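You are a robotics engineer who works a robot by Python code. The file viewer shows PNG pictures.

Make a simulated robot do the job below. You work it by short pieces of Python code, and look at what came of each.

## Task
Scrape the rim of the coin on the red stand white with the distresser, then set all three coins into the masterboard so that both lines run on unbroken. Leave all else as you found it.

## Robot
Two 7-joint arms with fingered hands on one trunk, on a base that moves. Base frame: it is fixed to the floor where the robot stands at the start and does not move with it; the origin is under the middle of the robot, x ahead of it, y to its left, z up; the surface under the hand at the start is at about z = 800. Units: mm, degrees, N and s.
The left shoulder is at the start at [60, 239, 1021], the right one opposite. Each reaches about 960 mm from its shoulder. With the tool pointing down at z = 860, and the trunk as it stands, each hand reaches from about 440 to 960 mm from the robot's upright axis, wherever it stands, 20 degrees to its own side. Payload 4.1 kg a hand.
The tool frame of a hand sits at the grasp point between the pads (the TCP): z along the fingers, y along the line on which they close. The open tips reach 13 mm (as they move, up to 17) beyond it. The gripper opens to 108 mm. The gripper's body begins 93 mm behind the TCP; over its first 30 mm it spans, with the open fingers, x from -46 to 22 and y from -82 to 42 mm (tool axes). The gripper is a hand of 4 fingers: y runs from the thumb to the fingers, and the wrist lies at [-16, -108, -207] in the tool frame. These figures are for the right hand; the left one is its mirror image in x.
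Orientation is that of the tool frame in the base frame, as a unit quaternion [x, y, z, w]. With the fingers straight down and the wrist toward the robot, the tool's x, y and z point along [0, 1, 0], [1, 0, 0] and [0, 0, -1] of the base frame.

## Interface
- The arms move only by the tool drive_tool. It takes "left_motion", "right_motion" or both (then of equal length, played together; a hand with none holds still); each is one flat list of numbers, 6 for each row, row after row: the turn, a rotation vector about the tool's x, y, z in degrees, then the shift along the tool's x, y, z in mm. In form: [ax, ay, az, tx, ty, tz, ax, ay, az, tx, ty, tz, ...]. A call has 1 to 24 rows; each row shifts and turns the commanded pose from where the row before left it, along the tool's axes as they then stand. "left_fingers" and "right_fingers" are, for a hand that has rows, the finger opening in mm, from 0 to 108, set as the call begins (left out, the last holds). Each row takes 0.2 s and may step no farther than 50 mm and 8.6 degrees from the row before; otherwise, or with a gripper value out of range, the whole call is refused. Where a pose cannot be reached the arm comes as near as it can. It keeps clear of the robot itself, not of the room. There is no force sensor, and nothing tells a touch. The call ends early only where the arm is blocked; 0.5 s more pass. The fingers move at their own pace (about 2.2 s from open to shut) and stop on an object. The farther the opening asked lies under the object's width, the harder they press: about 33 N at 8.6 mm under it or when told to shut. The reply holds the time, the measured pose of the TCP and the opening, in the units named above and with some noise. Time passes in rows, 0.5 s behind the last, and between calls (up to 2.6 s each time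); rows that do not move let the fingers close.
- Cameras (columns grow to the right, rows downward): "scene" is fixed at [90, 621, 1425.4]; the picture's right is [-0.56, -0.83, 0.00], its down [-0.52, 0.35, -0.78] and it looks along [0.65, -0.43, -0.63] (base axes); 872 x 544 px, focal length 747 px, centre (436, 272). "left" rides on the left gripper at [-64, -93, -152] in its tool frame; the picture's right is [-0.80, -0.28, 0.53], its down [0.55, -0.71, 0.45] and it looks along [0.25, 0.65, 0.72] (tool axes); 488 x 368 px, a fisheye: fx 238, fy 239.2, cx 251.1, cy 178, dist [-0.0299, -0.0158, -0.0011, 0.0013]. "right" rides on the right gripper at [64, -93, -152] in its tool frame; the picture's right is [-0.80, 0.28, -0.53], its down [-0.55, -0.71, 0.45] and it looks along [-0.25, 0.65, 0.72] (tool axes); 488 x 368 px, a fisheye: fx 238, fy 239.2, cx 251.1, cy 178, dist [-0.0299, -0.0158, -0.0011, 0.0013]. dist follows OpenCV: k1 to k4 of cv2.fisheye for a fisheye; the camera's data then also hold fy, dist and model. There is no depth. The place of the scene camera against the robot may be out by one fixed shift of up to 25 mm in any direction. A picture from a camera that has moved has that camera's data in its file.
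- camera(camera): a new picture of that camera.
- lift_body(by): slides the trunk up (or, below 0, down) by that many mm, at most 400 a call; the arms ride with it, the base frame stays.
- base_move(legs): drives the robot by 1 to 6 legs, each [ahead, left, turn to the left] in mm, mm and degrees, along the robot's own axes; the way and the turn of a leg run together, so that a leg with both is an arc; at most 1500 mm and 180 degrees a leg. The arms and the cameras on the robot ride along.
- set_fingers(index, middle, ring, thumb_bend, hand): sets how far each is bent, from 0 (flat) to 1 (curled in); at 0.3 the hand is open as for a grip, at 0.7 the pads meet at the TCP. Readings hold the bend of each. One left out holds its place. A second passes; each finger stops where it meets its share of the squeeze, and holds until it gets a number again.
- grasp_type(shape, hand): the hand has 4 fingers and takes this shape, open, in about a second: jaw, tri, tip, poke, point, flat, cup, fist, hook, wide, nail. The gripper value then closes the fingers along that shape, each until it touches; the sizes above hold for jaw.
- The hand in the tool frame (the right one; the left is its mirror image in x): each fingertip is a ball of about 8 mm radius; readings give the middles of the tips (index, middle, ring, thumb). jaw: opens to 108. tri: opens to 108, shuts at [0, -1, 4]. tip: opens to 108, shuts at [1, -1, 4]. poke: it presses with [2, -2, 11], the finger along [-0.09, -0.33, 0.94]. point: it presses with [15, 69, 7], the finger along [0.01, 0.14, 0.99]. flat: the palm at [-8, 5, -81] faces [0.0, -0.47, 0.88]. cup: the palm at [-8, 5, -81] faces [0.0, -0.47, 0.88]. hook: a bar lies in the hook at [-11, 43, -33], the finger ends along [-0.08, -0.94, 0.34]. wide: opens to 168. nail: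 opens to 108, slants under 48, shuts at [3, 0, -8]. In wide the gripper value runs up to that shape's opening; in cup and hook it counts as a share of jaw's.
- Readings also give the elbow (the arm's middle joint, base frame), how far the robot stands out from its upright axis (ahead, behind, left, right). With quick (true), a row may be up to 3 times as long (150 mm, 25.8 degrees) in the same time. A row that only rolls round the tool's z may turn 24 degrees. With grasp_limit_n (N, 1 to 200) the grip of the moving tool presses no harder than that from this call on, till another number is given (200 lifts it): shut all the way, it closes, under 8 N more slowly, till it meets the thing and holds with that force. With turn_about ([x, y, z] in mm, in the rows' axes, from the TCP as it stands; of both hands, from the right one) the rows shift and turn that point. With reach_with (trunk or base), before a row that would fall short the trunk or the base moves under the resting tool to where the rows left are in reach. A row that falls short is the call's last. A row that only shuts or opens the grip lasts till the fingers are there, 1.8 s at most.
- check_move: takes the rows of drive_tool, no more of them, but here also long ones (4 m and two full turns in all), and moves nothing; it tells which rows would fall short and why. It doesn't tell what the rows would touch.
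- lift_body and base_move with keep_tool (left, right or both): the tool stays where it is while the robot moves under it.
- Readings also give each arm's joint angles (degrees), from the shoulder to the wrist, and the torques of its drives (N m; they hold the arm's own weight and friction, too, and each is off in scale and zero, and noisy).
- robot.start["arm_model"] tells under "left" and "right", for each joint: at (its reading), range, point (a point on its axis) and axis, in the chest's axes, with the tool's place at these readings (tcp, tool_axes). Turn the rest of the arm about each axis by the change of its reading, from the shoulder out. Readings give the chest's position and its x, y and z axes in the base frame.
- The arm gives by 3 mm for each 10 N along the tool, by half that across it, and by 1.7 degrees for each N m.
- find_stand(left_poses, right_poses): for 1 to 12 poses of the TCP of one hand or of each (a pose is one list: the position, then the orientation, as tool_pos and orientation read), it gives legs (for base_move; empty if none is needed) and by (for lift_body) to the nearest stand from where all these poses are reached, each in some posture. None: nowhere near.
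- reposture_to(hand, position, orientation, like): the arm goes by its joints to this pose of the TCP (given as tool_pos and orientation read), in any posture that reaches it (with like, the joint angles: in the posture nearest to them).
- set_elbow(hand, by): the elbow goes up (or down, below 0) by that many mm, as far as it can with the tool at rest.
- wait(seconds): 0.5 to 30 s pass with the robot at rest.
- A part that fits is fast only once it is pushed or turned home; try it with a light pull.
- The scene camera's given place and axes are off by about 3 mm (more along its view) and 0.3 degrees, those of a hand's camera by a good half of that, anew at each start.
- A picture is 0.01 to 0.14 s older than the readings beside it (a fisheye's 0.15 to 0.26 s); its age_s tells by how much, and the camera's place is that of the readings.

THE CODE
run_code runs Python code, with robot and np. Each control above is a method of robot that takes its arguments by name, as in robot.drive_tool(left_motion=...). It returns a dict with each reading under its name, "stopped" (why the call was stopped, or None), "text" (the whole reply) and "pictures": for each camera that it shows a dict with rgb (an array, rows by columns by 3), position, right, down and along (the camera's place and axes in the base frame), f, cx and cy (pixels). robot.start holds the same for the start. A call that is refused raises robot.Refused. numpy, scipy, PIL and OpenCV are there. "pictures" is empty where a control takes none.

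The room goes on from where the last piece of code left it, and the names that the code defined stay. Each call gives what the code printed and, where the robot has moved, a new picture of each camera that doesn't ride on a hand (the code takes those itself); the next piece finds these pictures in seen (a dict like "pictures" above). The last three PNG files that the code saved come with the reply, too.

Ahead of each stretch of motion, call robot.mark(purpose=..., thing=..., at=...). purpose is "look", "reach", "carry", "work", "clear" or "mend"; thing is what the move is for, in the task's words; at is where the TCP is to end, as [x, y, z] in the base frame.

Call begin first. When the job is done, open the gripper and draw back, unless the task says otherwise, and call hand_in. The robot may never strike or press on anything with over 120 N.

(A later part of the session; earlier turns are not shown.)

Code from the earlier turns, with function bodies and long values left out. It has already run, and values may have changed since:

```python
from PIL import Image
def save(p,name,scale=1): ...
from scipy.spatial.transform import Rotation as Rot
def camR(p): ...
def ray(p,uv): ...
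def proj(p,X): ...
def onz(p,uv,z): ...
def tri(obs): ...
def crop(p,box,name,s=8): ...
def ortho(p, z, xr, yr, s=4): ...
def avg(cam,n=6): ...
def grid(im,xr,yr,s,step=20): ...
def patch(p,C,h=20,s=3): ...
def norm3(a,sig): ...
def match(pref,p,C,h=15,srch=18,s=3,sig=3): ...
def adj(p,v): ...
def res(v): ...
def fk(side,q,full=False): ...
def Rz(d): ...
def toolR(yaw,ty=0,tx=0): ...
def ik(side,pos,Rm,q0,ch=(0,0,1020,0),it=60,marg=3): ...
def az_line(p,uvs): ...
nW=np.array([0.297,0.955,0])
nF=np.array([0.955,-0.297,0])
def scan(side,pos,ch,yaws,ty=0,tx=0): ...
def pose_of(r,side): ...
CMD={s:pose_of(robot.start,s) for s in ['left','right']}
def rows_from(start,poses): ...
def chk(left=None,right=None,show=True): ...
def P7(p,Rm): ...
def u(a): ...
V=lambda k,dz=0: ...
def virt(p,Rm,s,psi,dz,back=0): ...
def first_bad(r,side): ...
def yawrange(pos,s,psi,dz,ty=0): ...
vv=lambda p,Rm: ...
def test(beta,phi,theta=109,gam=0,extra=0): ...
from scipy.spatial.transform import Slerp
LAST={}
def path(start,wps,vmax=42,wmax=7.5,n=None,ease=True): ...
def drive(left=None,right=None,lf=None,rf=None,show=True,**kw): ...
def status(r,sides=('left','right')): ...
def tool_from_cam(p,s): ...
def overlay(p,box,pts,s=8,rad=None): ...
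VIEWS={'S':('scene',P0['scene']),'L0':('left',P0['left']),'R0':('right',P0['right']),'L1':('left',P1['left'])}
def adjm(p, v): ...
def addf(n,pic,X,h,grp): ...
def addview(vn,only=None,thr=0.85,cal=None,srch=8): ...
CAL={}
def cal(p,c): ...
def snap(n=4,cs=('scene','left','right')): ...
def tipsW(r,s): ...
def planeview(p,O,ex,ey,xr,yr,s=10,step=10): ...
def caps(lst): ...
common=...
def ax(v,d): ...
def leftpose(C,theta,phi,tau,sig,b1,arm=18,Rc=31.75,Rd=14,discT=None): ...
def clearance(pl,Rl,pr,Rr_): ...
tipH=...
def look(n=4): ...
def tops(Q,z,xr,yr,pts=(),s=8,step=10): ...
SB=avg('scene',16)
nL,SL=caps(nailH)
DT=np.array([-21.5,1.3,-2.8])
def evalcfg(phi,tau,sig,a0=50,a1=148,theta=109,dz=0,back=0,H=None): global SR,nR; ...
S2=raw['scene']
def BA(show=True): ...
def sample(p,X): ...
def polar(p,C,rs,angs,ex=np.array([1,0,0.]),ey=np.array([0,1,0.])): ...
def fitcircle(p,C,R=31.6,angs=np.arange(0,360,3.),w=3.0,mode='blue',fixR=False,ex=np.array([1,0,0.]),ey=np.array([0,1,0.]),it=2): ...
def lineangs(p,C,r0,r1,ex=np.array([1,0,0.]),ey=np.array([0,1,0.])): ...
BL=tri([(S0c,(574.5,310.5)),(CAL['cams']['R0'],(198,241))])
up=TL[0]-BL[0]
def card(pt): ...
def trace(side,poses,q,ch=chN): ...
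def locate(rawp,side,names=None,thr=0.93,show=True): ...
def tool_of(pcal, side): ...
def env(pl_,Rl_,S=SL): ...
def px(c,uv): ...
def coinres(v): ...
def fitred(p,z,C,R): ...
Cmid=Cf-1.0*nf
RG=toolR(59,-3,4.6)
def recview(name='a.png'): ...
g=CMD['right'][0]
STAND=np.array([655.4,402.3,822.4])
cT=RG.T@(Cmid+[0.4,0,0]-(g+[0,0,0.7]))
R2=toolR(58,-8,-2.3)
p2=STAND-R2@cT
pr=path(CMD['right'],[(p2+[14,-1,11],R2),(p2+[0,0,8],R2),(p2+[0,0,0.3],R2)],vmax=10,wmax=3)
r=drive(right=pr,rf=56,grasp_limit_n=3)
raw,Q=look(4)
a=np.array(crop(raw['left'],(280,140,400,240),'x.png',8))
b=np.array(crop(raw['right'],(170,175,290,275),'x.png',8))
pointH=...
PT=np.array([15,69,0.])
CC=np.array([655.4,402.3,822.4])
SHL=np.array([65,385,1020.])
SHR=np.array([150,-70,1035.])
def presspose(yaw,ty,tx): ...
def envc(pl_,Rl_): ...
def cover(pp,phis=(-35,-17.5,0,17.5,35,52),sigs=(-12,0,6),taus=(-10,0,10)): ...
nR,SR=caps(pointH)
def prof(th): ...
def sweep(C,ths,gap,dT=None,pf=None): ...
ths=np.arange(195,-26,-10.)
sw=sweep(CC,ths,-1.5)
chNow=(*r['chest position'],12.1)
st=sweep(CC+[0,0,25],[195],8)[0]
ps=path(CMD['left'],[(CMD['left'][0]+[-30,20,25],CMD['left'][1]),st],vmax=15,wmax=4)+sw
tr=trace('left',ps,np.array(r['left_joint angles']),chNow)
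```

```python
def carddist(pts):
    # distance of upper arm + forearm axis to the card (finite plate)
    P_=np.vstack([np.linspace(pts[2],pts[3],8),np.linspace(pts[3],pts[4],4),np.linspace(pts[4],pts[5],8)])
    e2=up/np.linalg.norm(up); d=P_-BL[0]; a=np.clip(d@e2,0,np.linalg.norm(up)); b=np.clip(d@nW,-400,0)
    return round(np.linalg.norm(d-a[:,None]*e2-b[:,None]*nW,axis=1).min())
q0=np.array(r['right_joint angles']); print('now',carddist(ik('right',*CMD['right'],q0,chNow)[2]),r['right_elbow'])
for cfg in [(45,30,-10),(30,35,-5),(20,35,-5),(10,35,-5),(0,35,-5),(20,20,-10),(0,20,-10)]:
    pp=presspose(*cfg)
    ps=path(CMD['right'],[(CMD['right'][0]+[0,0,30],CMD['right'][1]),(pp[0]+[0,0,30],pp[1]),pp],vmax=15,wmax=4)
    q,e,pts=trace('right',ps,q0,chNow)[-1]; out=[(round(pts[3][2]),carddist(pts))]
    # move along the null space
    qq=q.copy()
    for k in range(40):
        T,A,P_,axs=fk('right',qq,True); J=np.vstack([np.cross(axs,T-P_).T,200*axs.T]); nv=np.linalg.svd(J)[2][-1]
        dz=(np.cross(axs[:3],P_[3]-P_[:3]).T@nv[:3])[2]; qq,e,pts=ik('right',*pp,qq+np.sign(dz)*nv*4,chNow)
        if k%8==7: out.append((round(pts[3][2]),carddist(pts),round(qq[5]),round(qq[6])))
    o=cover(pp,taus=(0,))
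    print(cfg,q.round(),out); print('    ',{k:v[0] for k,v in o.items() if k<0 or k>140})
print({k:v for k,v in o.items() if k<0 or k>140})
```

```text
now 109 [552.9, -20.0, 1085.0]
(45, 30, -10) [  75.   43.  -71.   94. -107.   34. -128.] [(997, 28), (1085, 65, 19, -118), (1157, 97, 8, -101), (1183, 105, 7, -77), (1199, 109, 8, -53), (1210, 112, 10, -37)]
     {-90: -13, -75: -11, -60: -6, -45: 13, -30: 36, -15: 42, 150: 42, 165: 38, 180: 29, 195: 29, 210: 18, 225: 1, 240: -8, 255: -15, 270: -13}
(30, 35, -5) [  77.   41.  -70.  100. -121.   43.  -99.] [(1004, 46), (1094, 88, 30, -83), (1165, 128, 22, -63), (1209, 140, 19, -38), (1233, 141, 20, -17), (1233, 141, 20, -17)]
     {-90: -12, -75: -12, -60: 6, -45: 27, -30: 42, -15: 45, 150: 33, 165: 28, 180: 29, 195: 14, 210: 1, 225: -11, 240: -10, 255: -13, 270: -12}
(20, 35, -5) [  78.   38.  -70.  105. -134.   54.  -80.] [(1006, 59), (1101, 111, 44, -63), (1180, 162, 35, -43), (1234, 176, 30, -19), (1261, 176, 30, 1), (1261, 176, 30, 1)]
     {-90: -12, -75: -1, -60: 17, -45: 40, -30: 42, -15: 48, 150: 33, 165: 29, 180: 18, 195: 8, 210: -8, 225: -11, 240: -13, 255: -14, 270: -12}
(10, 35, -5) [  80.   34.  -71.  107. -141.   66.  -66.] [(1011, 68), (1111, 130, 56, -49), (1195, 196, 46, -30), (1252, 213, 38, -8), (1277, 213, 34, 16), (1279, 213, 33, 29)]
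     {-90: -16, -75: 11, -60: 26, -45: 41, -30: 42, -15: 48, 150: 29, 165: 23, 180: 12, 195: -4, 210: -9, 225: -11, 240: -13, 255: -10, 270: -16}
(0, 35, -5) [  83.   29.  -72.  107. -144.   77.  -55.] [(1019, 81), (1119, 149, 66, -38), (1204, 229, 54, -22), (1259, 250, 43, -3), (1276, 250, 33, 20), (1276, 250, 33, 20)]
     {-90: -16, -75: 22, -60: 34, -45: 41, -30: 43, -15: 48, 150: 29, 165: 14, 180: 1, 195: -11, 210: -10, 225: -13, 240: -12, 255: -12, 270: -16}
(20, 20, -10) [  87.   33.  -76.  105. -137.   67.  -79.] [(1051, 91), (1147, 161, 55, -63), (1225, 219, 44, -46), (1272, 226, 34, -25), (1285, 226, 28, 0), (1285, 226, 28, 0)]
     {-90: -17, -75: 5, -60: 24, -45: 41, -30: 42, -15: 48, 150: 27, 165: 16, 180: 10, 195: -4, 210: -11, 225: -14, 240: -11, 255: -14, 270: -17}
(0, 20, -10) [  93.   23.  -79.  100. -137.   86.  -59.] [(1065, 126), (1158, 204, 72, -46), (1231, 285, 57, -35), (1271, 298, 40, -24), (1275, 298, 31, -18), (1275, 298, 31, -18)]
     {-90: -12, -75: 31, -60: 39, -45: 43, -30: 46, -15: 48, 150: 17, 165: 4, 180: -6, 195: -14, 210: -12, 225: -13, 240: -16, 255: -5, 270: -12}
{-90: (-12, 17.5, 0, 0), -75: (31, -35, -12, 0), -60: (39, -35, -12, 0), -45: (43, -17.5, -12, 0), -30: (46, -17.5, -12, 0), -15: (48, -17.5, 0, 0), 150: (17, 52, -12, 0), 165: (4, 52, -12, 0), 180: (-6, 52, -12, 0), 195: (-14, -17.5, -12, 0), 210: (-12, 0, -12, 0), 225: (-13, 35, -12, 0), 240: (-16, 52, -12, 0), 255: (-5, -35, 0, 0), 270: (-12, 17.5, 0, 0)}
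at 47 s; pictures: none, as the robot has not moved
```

```python
PCFG=(20,20,-10); pp=presspose(*PCFG)
def prof(th):
    phi=np.interp(th,[-55,-25,20,125,170],[-35,-17.5,17.5,17.5,52]); sig=np.interp(th,[-55,-20,170],[-12,-8,-8]); return phi,0,sig
nR,SR=caps(pointH)
ths=np.arange(170,-56,-7.5); sw=sweep(CC,ths,-1.5)
print([round(clearance(*p_,*pp)[0]) for p_ in sw],[round(envc(*p_)) for p_ in sw])
stL=sweep(CC+[0,0,30],[170],40)[0]
pR0,RR0=CMD['right']
pr=[(pR0,RR0),(pR0,RR0)]+path(CMD['right'],[(pR0+[0,0,28],RR0),(pp[0]+[5,0,40],pp[1])],vmax=18,wmax=6)
pl=[CMD['left']]*2+path(CMD['left'],[(CMD['left'][0]+[-35,30,22],CMD['left'][1]),stL],vmax=18,wmax=6)
n=max(len(pl),len(pr)); pl+=[pl[-1]]*(n-len(pl)); pr+=[pr[-1]]*(n-len(pr)); print(n)
nR,SR=caps(tipH); print([(round(clearance(*a,*b)[0]),round(envc(*a))) for a,b in zip(pl,pr)])
tr=trace('left',pl,np.array(r['left_joint angles']),chNow); print([(t[2][3].round().tolist(),round(t[0][5])) for t in tr[::3]],tr[-1][0].round())
c=chk(left=pl,right=pr)
```

```text
[9, 11, 13, 15, 17, 19, 20, 29, 40, 45, 45, 45, 45, 45, 45, 45, 45, 45, 45, 45, 44, 45, 46, 46, 46, 46, 45, 42, 39, 35, 30] [8, 10, 11, 11, 11, 12, 12, 12, 12, 12, 11, 10, 9, 7, 6, 6, 7, 9, 11, 12, 12, 12, 12, 12, 12, 12, 12, 13, 13, 13, 13]
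15
[(13, 12), (13, 12), (20, 15), (35, 22), (53, 30), (68, 34), (68, 37), (53, 40), (36, 43), (18, 44), (-2, 44), (-18, 44), (-14, 43), (-4, 41), (-10, 40)]
[([190.0, 660.0, 785.0], -66), ([175.0, 675.0, 795.0], -66), ([172.0, 694.0, 821.0], -75), ([231.0, 690.0, 855.0], -98), ([295.0, 680.0, 921.0], -112)] [  62.   53.  -51.  131.   56. -112.   91.]
every row is in reach
left fingertips at the last pose, as now bent (base frame): [[573.0, 437.0, 860.0], [562.0, 441.0, 917.0], [553.0, 456.0, 927.0], [554.0, 430.0, 864.0]]
right fingertips at the last pose, as now bent (base frame): [[635.0, 382.0, 858.0], [595.0, 338.0, 905.0], [598.0, 318.0, 906.0], [565.0, 355.0, 846.0]]
at 47 s; pictures: scene
```

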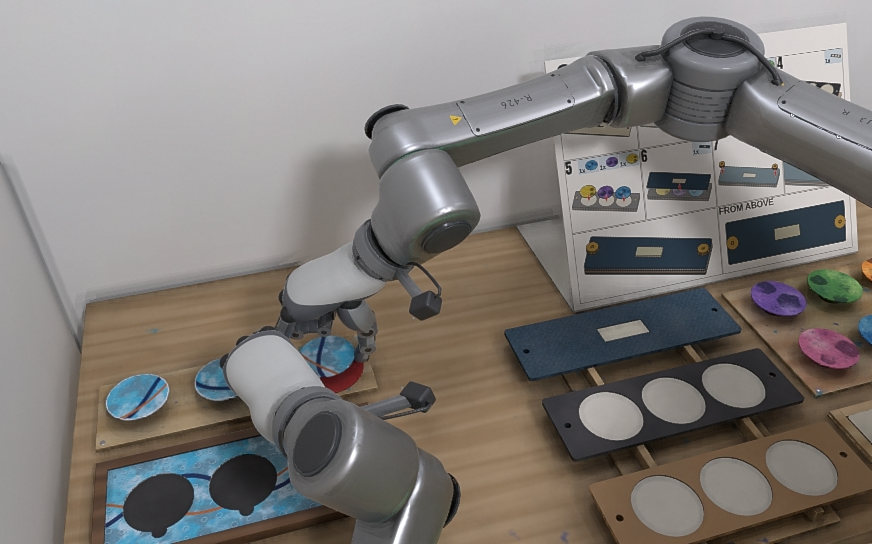

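```python
stL=sweep(CC+[0,0,22],[122],22)[0]
pl=[CMD['left']]*2+path(CMD['left'],[(CMD['left'][0]+[-22,30,14],Slerp([0,1],Rot.from_matrix([CMD['left'][1],stL[1]]))(0.15).as_matrix()),stL],vmax=9,wmax=4.5)
pr=[(pR0,RR0),(pR0,RR0)]+path(CMD['right'],[(pR0+[0,0,28],RR0),(pp[0]+[8,-8,40],pp[1])],vmax=18,wmax=6)
n=max(len(pl),len(pr)); pl+=[pl[-1]]*(n-len(pl)); pr+=[pr[-1]]*(n-len(pr)); print(n)
cl=[(round(clearance(*a,*b)[0]),round(envc(*a))) for a,b in zip(pl,pr)]; print(cl)
tr=trace('left',pl,np.array(r['left_joint angles']),chNow); print([(t[2][3].round().tolist(),round(t[0][5])) for t in tr[::3]],tr[-1][0].round())
A=[(b[0]+b[1]@np.array([[1,46,4],[-5,-46,3]]).T.T[i]) for b in pr for i in (0,1)]; print(np.round(A[::2]).tolist(),np.round(A[1::2]).tolist())
if min(c_[0] for c_ in cl)>8:
    robot.mark(purpose='reach',thing='coin on the red stand',at=[float(x) for x in pp[0].round()])
    r=drive(left=pl,right=pr,rf=76); print(r['left_elbow'],r['right_elbow'],card(r['right_elbow']))
    r=robot.grasp_type(shape='point',hand='right'); LAST['r']=r; status(r,['right'])
    raw,Q=look(6); save(Q['left'],'a.png',2.5); save(Q['right'],'b.png',2.5)
```

```text
17
[(13, 12), (13, 12), (17, 13), (26, 17), (38, 21), (52, 25), (62, 28), (57, 30), (47, 32), (37, 34), (29, 36), (26, 36), (26, 36), (27, 36), (27, 34), (29, 33), (30, 32)]
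[([190.0, 660.0, 785.0], -66), ([186.0, 670.0, 794.0], -67), ([181.0, 688.0, 816.0], -71), ([216.0, 693.0, 848.0], -82), ([260.0, 685.0, 878.0], -95), ([302.0, 665.0, 898.0], -105)] [  53.   47.  -40.  121.   42. -107.   61.]
[[678.0, 444.0, 824.0], [678.0, 444.0, 824.0], [678.0, 444.0, 831.0], [678.0, 444.0, 847.0], [679.0, 443.0, 853.0], [681.0, 440.0, 854.0], [681.0, 435.0, 856.0], [679.0, 429.0, 857.0], [675.0, 421.0, 858.0], [670.0, 412.0, 858.0], [664.0, 402.0, 859.0], [656.0, 391.0, 859.0], [650.0, 381.0, 859.0], [646.0, 377.0, 859.0], [646.0, 377.0, 859.0], [646.0, 377.0, 859.0], [646.0, 377.0, 859.0]] [[635.0, 363.0, 822.0], [635.0, 363.0, 822.0], [635.0, 363.0, 830.0], [635.0, 363.0, 845.0], [633.0, 363.0, 849.0], [629.0, 364.0, 848.0], [622.0, 364.0, 846.0], [615.0, 363.0, 845.0], [606.0, 361.0, 844.0], [597.0, 358.0, 843.0], [586.0, 355.0, 843.0], [575.0, 351.0, 843.0], [566.0, 347.0, 843.0], [561.0, 345.0, 843.0], [561.0, 345.0, 843.0], [561.0, 345.0, 843.0], [561.0, 345.0, 843.0]]
t 51.9 stopped None chest [41.2, 136.1, 1017.9]
left [614.  482.3 845.8] err [ 1.3  1.8 -0.7] rot [ 0.12 -0.   -0.08] w 4.6 tips [[-3.3, 9.8, -7.5], [9.4, -3.7, -62.6], [27.4, -5.2, -70.7], [-1.7, -9.8, -8.5]] bend [0.73, 1.0, 1.0, 0.28] 
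   q [54.7, 49.5, -42.2, 121.9, 43.9, -105.2, 63.0] tau [21.34, 8.59, 10.68, 2.05, -1.28, 0.05, 0.12]
right [601.3 359.  856.3] err [-1.7 -2.7  1.7] rot [0.14 0.11 0.04] w 78.8 tips [[1.4, 45.1, 5.0], [-10.2, -4.2, -50.6], [-27.1, -7.8, -59.9], [-4.6, -44.9, 3.1]] bend [0.42, 0.93, 0.95, 0.4] 
   q [90.3, 37.0, -73.5, 106.3, -131.3, 67.7, -81.4] tau [29.59, 5.45, 7.48, -0.74, -0.31, -0.5, -0.08]
[305.0, 671.1, 916.1] [557.0, -87.6, 1080.8] 105
t 53.5 stopped None chest [41.2, 136.0, 1018.0]
right [601.3 358.9 856.4] err [-1.7 -2.8  1.8] rot [0.14 0.11 0.04] w 103.8 tips [[15.2, 68.1, -0.5], [-11.6, -9.0, -55.6], [-27.2, -12.3, -62.6], [11.3, 36.5, -28.1]] bend [0.27, 0.96, 0.97, 0.94] 
   q [90.3, 37.0, -73.5, 106.3, -131.3, 67.7, -81.4] tau [29.04, 5.17, 7.75, -0.41, -0.43, -0.54, -0.01]
at 53 s; pictures: scene, a.png, b.png
```

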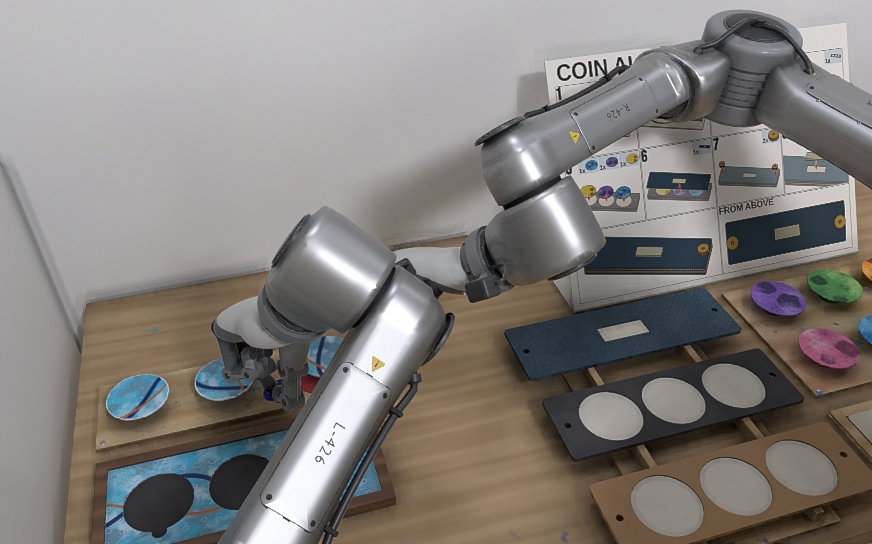

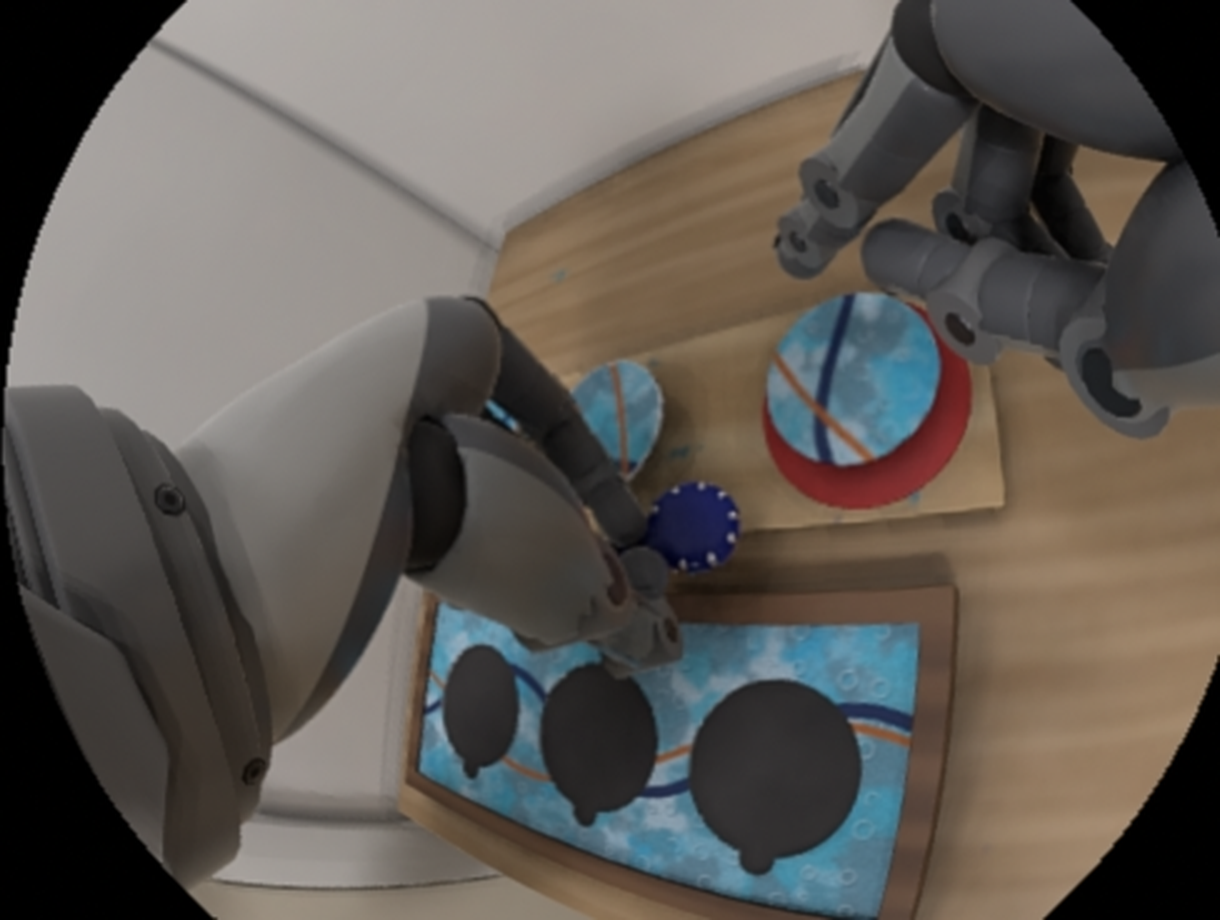

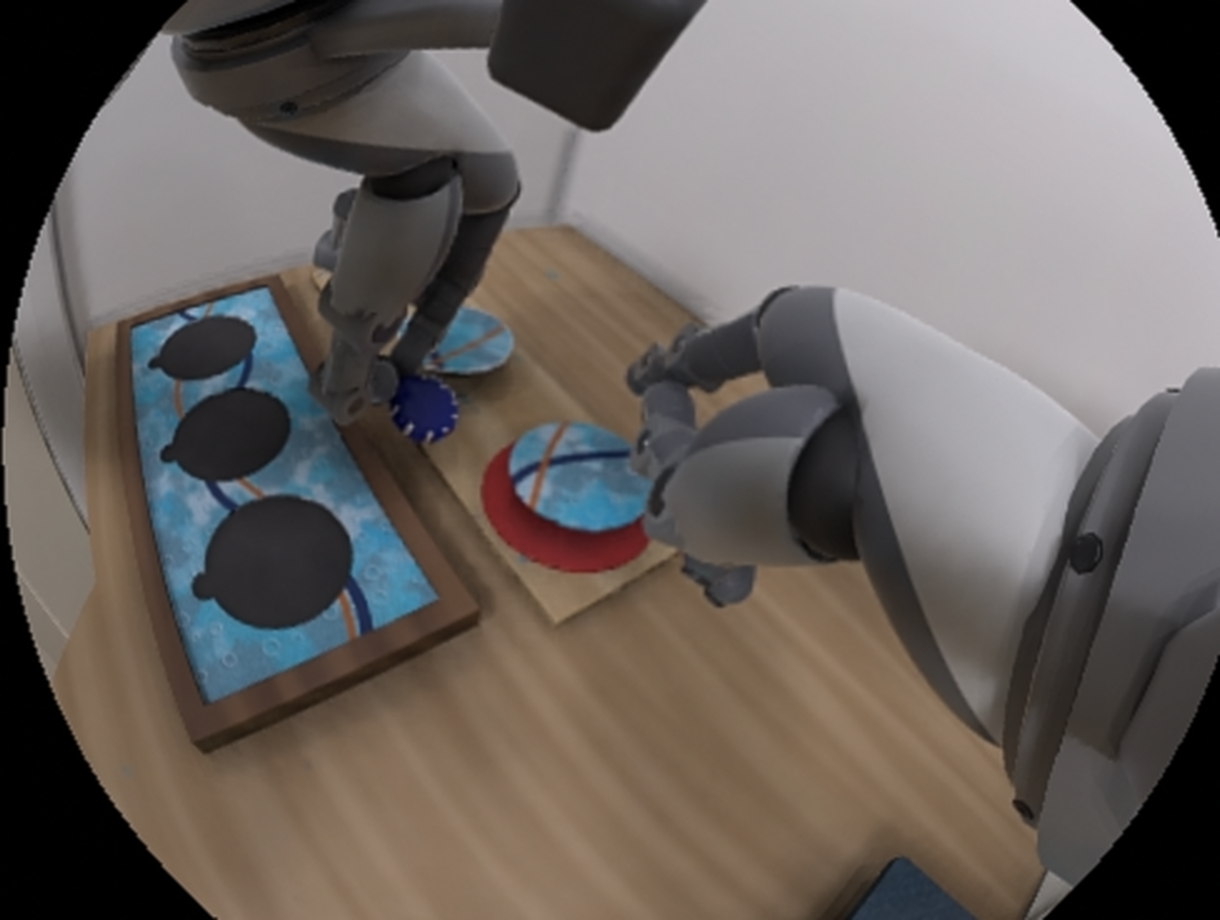

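```python
raw,Q=look(10)
a=np.array(crop(VIEWS['L3'][1],(225,175,305,245),'x.png',10)); b=np.array(crop(raw['left'],(225,175,305,245),'x.png',10))
Image.fromarray(np.hstack([a,b])).save('a.png')
qL=locate(raw['left'],'left'); qR=locate(raw['right'],'right'); pTL,RTL=tool_of(qL,'left'); pT,RT=tool_of(qR,'right')
print(pTL.round(1),(pTL-CMD['left'][0]).round(1),pT.round(1),(pT-CMD['right'][0]).round(1))
crop(raw['right'],(115,115,205,195),'b.png',11)
ims=[planeview(p,pTL+RTL@[0,0,-6.3],RTL[:,0],RTL[:,1],(-45,25),(-35,35),10) for p in (qL,qR)]; Image.fromarray(np.hstack(ims)).save('c.png')
print(RTL.T@(qR['position']-pTL))
```

```text
left n 11 rms 0.15 corr [ 0.41  1.09 -1.82 -0.1  -0.02  0.01]
right n 10 rms 0.21 corr [ 0.92  1.01 -0.08 -0.21 -0.01 -0.11]
[613.2 480.8 845.9] [ 0.5  0.4 -0.6] [601.7 358.8 856.3] [-1.2 -2.9  1.7]
[ -91.00358829 -168.04536833 -163.44648855]
at 53 s; pictures: a.png, b.png, c.png
```

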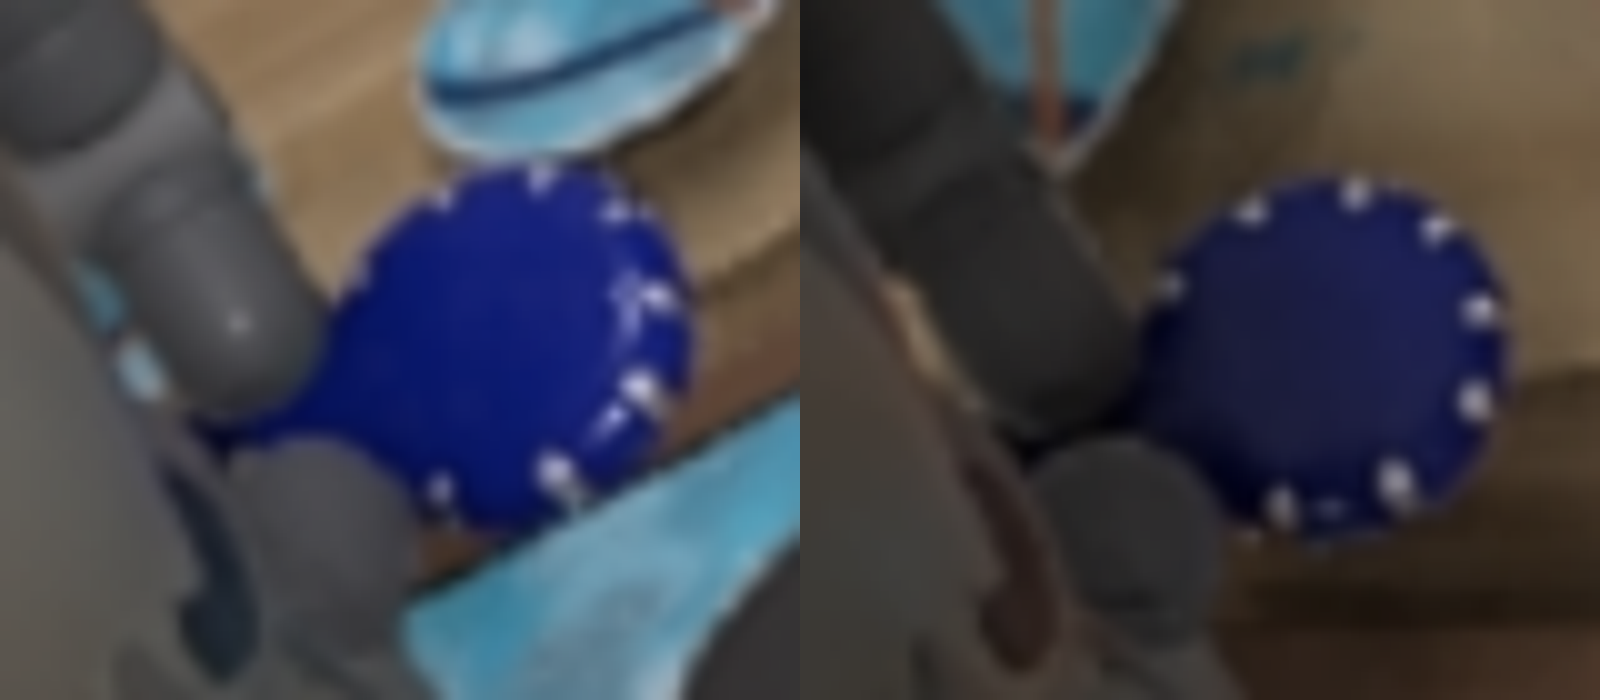

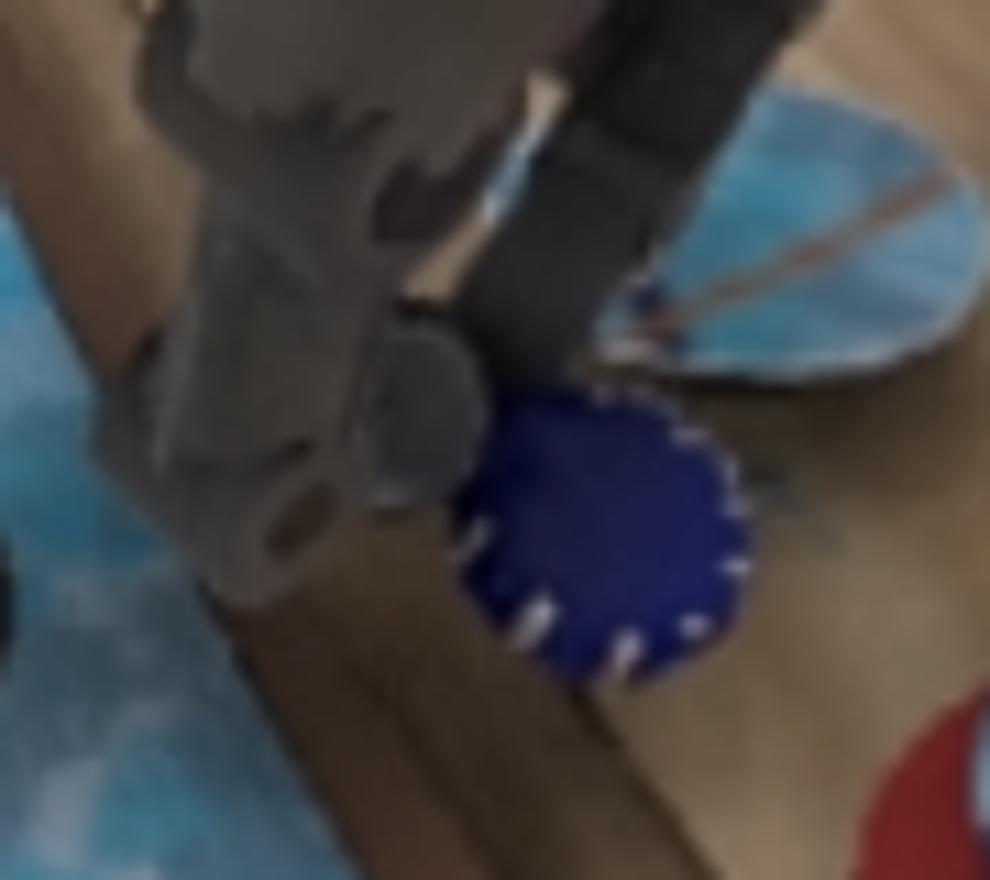

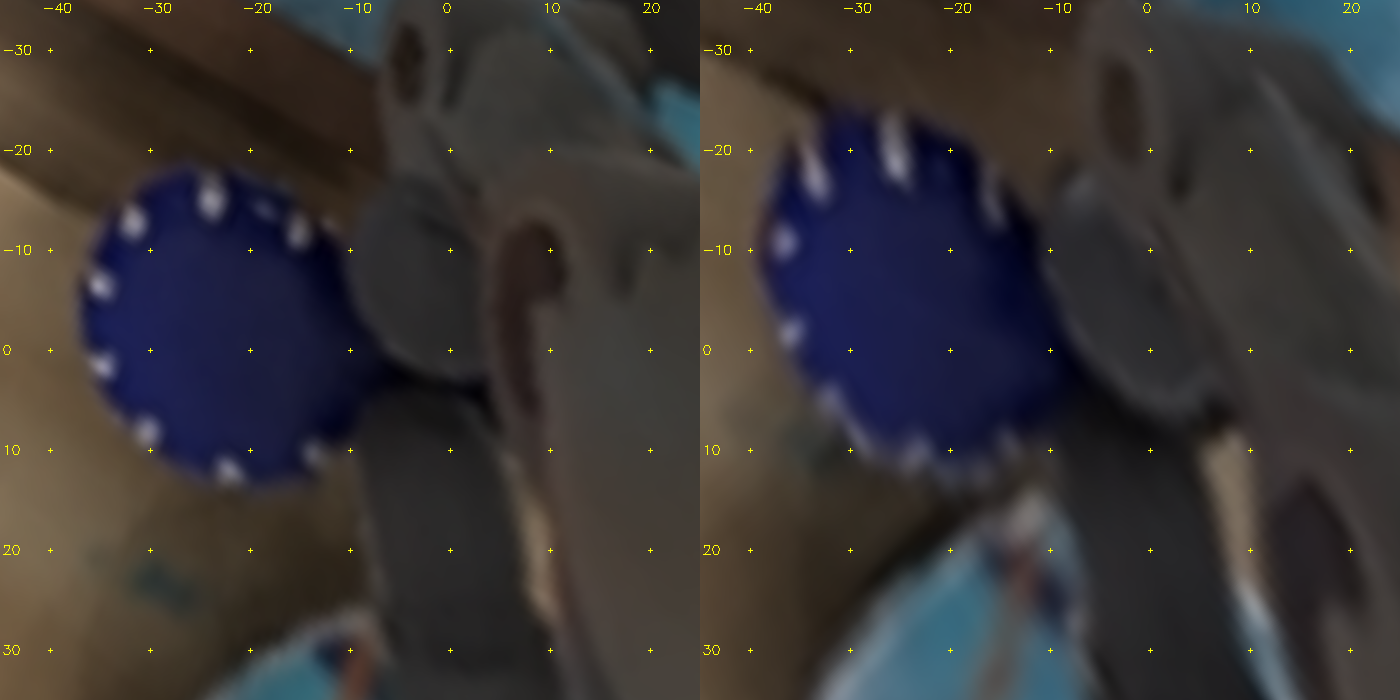

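```python
def tview(p,z,Fr,tr_,s=8,step=10):
    return planeview(p,np.array([0,0,z*1.]),-nW/np.linalg.norm(nW),-nF/np.linalg.norm(nF),(-tr_[1],-tr_[0]),(-Fr[1],-Fr[0]),s,step)
SBc=cal(SB,'scene'); S2c=cal(S2,'scene')
ims=[tview(p,812.5,(415,485),(530,700)) for p in (qL,S2c,CAL['cams']['R2'])]
Image.fromarray(np.vstack(ims)).save('a.png')
```

```text
at 53 s; pictures: a.png
```

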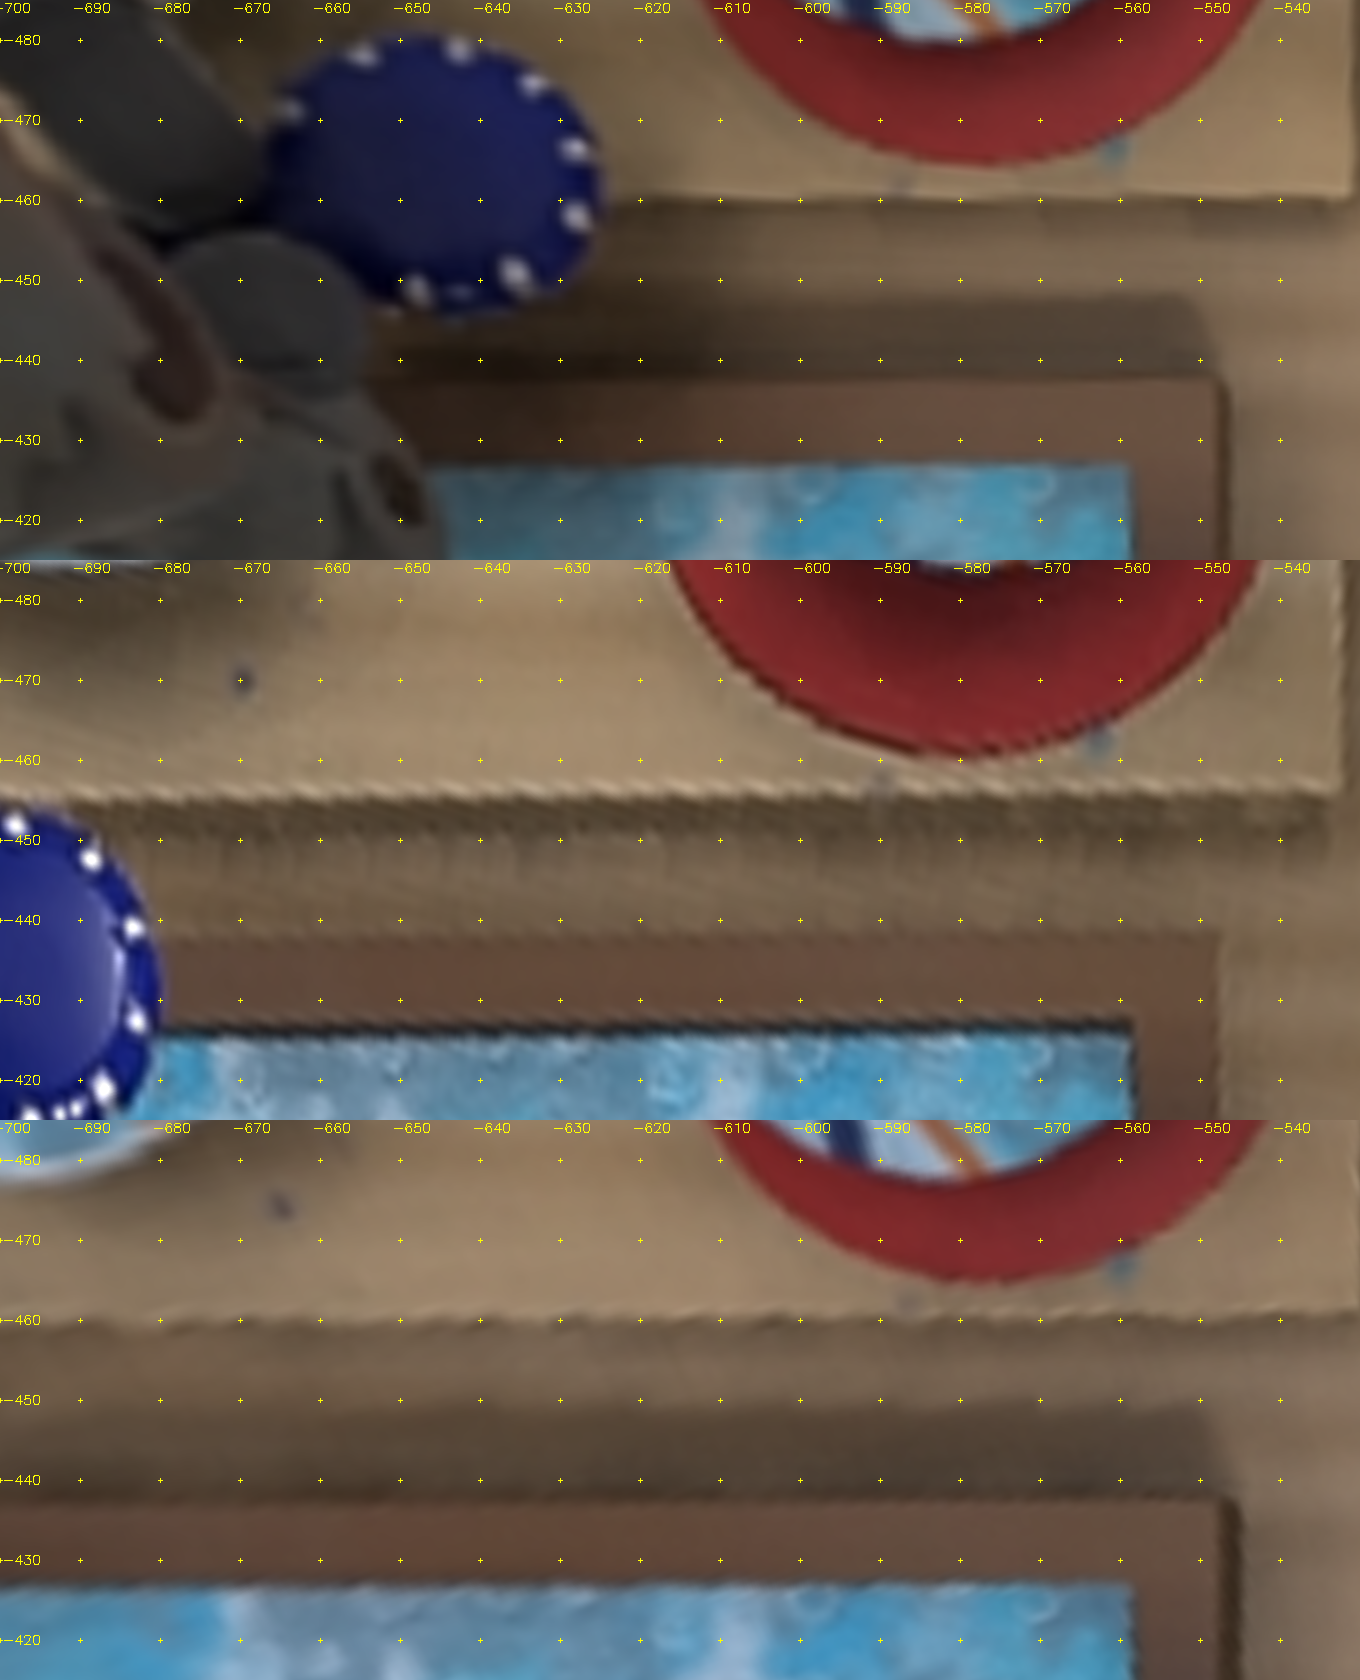

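```python
nFu=nF/np.linalg.norm(nF); nWu=nW/np.linalg.norm(nW); azF=np.degrees(np.arctan2(nFu[1],nFu[0])); print(azF)
FT=lambda F,t,z: F*nFu+t*nWu+[0,0,z]
RGp=toolR(azF-90); dNow=np.array([-21.6,1.0,0])
tgt=FT(427.8,640,817.8)-RGp@dNow
pl=path(CMD['left'],[(tgt+[0,0,22],RGp),(tgt+[0,0,1.5],RGp)],vmax=9,wmax=7.6)
pointH=common+[('index',(15,69,0),(14,66,-16),7,9),('index',(14,66,-16),(12,56,-42),9,10),('index',(12,56,-42),(9,30,-82),10,11),
 ('thumb',(11,36,-28),(10,12,-28),9,12),('thumb',(10,12,-28),(8,-15,-45),12,14),('thumb',(8,-15,-45),(0,-28,-100),16,22),('curl',(-10,4,-36),(-10,32,-34),10,10),('curl',(-10,32,-34),(-10,30,-86),10,10),('curl',(-28,2,-42),(-29,30,-40),10,10),('curl',(-29,30,-40),(-30,28,-86),10,10)]
nR,SR=caps(pointH)
print(len(pl),[round(clearance(*a,*CMD['right'])[0]) for a in pl])
tr=trace('left',pl,np.array(r['left_joint angles']),chNow); print([(t[2][3].round().tolist(),round(t[2][3]@nW),round(t[2][5]@nW)) for t in tr[::4]],tr[-1][0].round())
c=chk(left=pl)
robot.mark(purpose='mend',thing='distresser',at=[float(x) for x in tgt.round()])
r=drive(left=pl); print(r['left_elbow'])
raw,Q=look(6); qL=locate(raw['left'],'left'); pTL,RTL=tool_of(qL,'left'); print(pTL.round(1),(pTL-CMD['left'][0]).round(1))
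qR=locate(raw['right'],'right')
Image.fromarray(np.hstack([tview(p,821.5,(395,485),(595,685)) for p in (qL,qR)])).save('a.png'); save(Q['right'],'b.png',2.5); save(Q['left'],'c.png',2.5)
```

```text
-17.27542027586496
21 [29, 29, 33, 43, 51, 47, 44, 41, 39, 38, 38, 39, 41, 44, 46, 44, 42, 41, 41, 40, 40]
[([302.0, 672.0, 916.0], 732, 582), ([275.0, 695.0, 925.0], 745, 633), ([270.0, 702.0, 937.0], 751, 688), ([294.0, 688.0, 945.0], 744, 730), ([336.0, 656.0, 955.0], 727, 749), ([341.0, 649.0, 946.0], 721, 749)] [  61.   46.  -35.   83.  108. -102.  -69.]
every row is in reach
left fingertips at the last pose, as now bent (base frame): [[614.0, 470.0, 827.0], [630.0, 480.0, 882.0], [648.0, 476.0, 890.0], [621.0, 489.0, 827.0]]
t 58.2 stopped None chest [40.7, 136.6, 1016.8]
left [619.5 478.6 820.6] err [ 0.  -0.   1.3] rot [0.15 0.21 0.14] w 4.7 tips [[-3.6, 11.4, -7.1], [9.4, -3.7, -62.6], [27.4, -5.2, -70.7], [-1.9, -8.0, -9.4]] bend [0.72, 1.0, 1.0, 0.3] 
   q [63.1, 47.8, -37.4, 83.8, 110.4, -100.8, -68.8] tau [24.68, 10.45, 11.28, 2.61, 0.1, 0.15, 0.23]
[338.2, 651.0, 955.9]
left n 11 rms 0.21 corr [ 1.12  0.67  1.2   0.14 -0.26 -0.03]
[620.4 478.7 819.4] [0.9 0.  0.1]
right n 10 rms 0.13 corr [ 1.17  1.24 -0.23 -0.11 -0.   -0.07]
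at 58 s; pictures: scene, a.png, b.png, c.png
```

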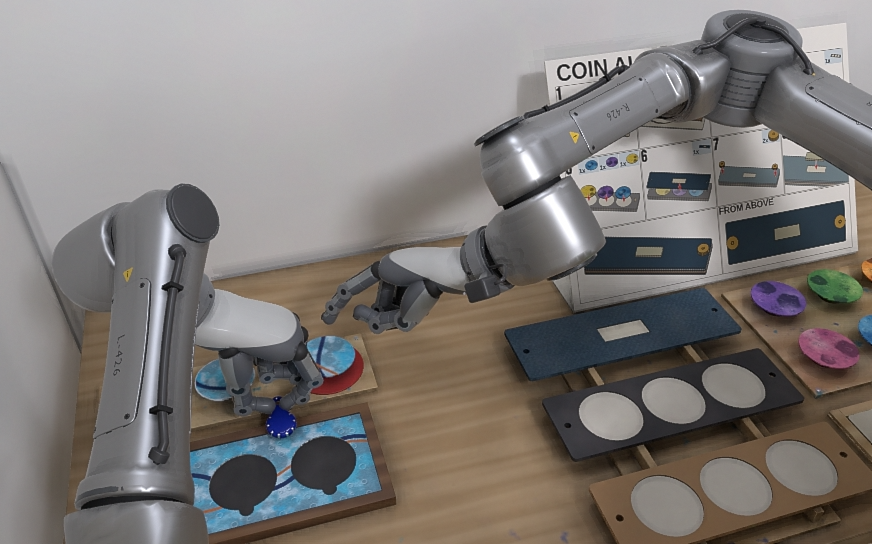

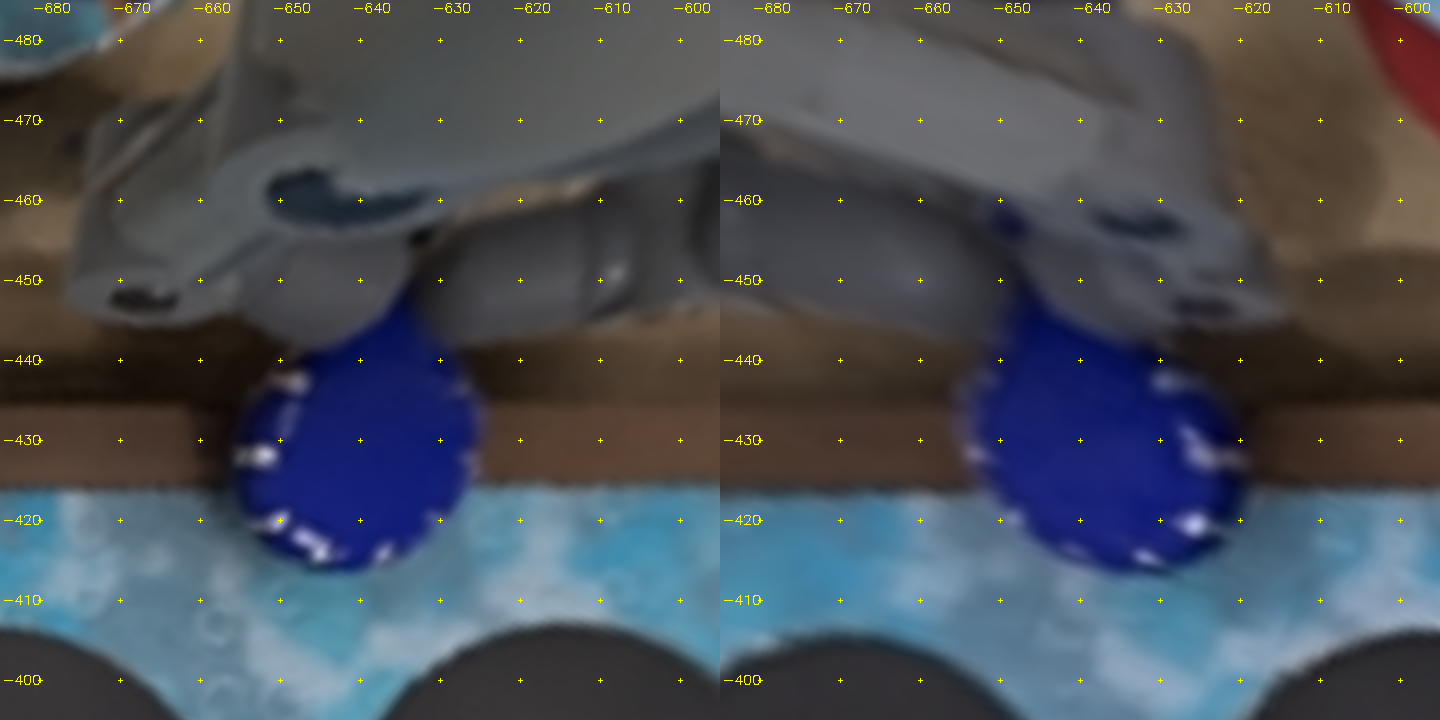

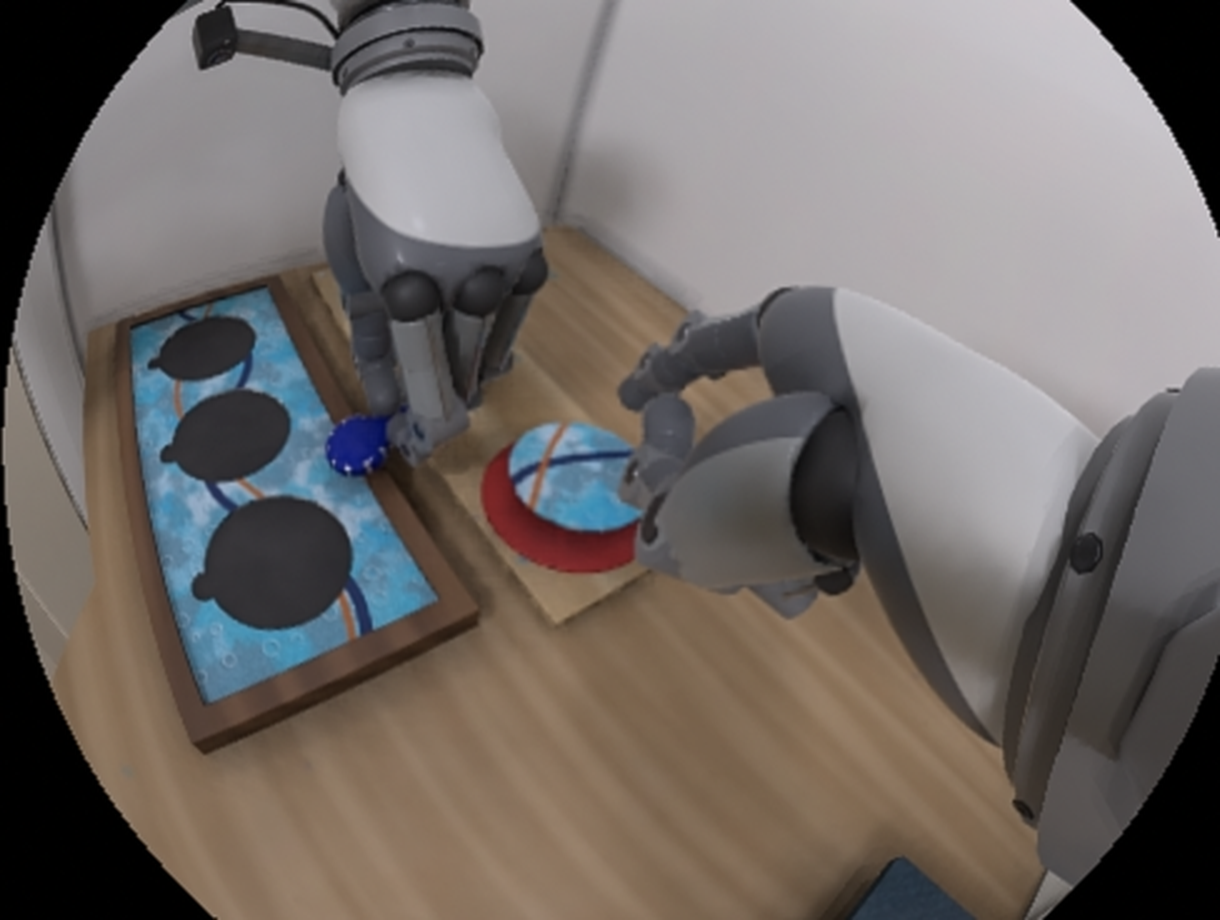

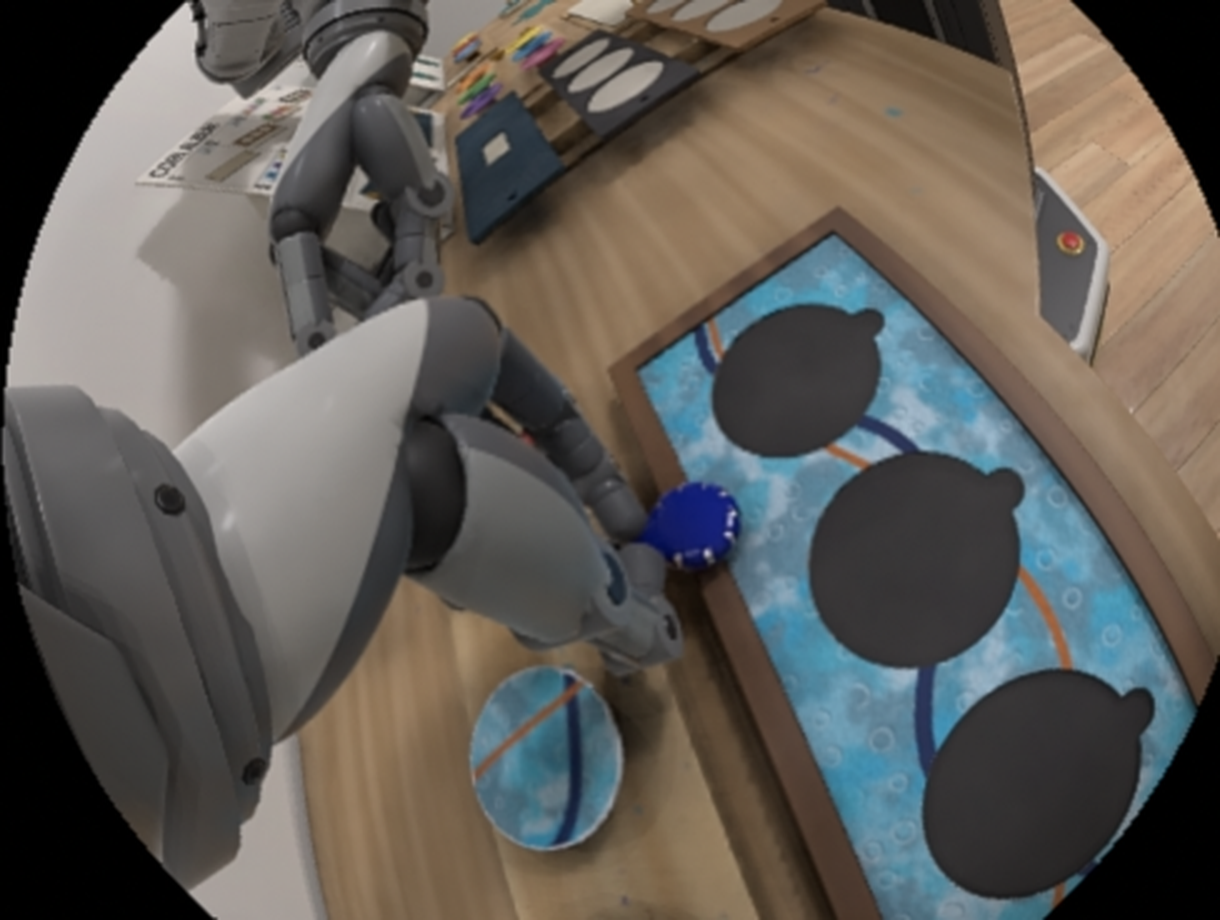

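```python
p0=CMD['left'][0]-0.4*nFu
r=drive(left=[(p0+[0,0,-1.5],RGp)],show=False)
r=drive(left=[(p0+[0,0,dz],RGp) for dz in (-1.5,-1.5,-4,-7.5,-9.5)],lf=22)
raw,Q=look(6); qL=locate(raw['left'],'left'); pTL,RTL=tool_of(qL,'left'); print(pTL.round(1),(pTL-CMD['left'][0]).round(1))
Image.fromarray(np.hstack([tview(p,820.3,(395,485),(595,685)) for p in (qL,qR|{'rgb':raw['right']['rgb']})])).save('a.png'); crop(raw['scene'],(220,360,340,460),'b.png',9)
```

```text
t 61.1 stopped None chest [40.7, 136.6, 1016.7]
left [620.5 478.3 809.8] err [ 1.4 -0.4  0. ] rot [0.15 0.21 0.14] w 22.6 tips [[-1.4, 18.7, -8.5], [8.8, -4.0, -51.2], [26.5, -7.5, -59.5], [-0.1, -18.9, -8.6]] bend [0.7, 0.93, 0.95, 0.3] 
   q [62.3, 47.5, -37.6, 83.8, 109.7, -100.3, -69.4] tau [25.23, 10.46, 11.22, 2.06, 0.09, 0.18, 0.14]
left n 11 rms 0.18 corr [ 1.02 -0.34  0.94  0.1  -0.17  0.03]
[620.1 478.5 810.2] [ 1.  -0.2  0.4]
at 61 s; pictures: scene, a.png, b.png
```

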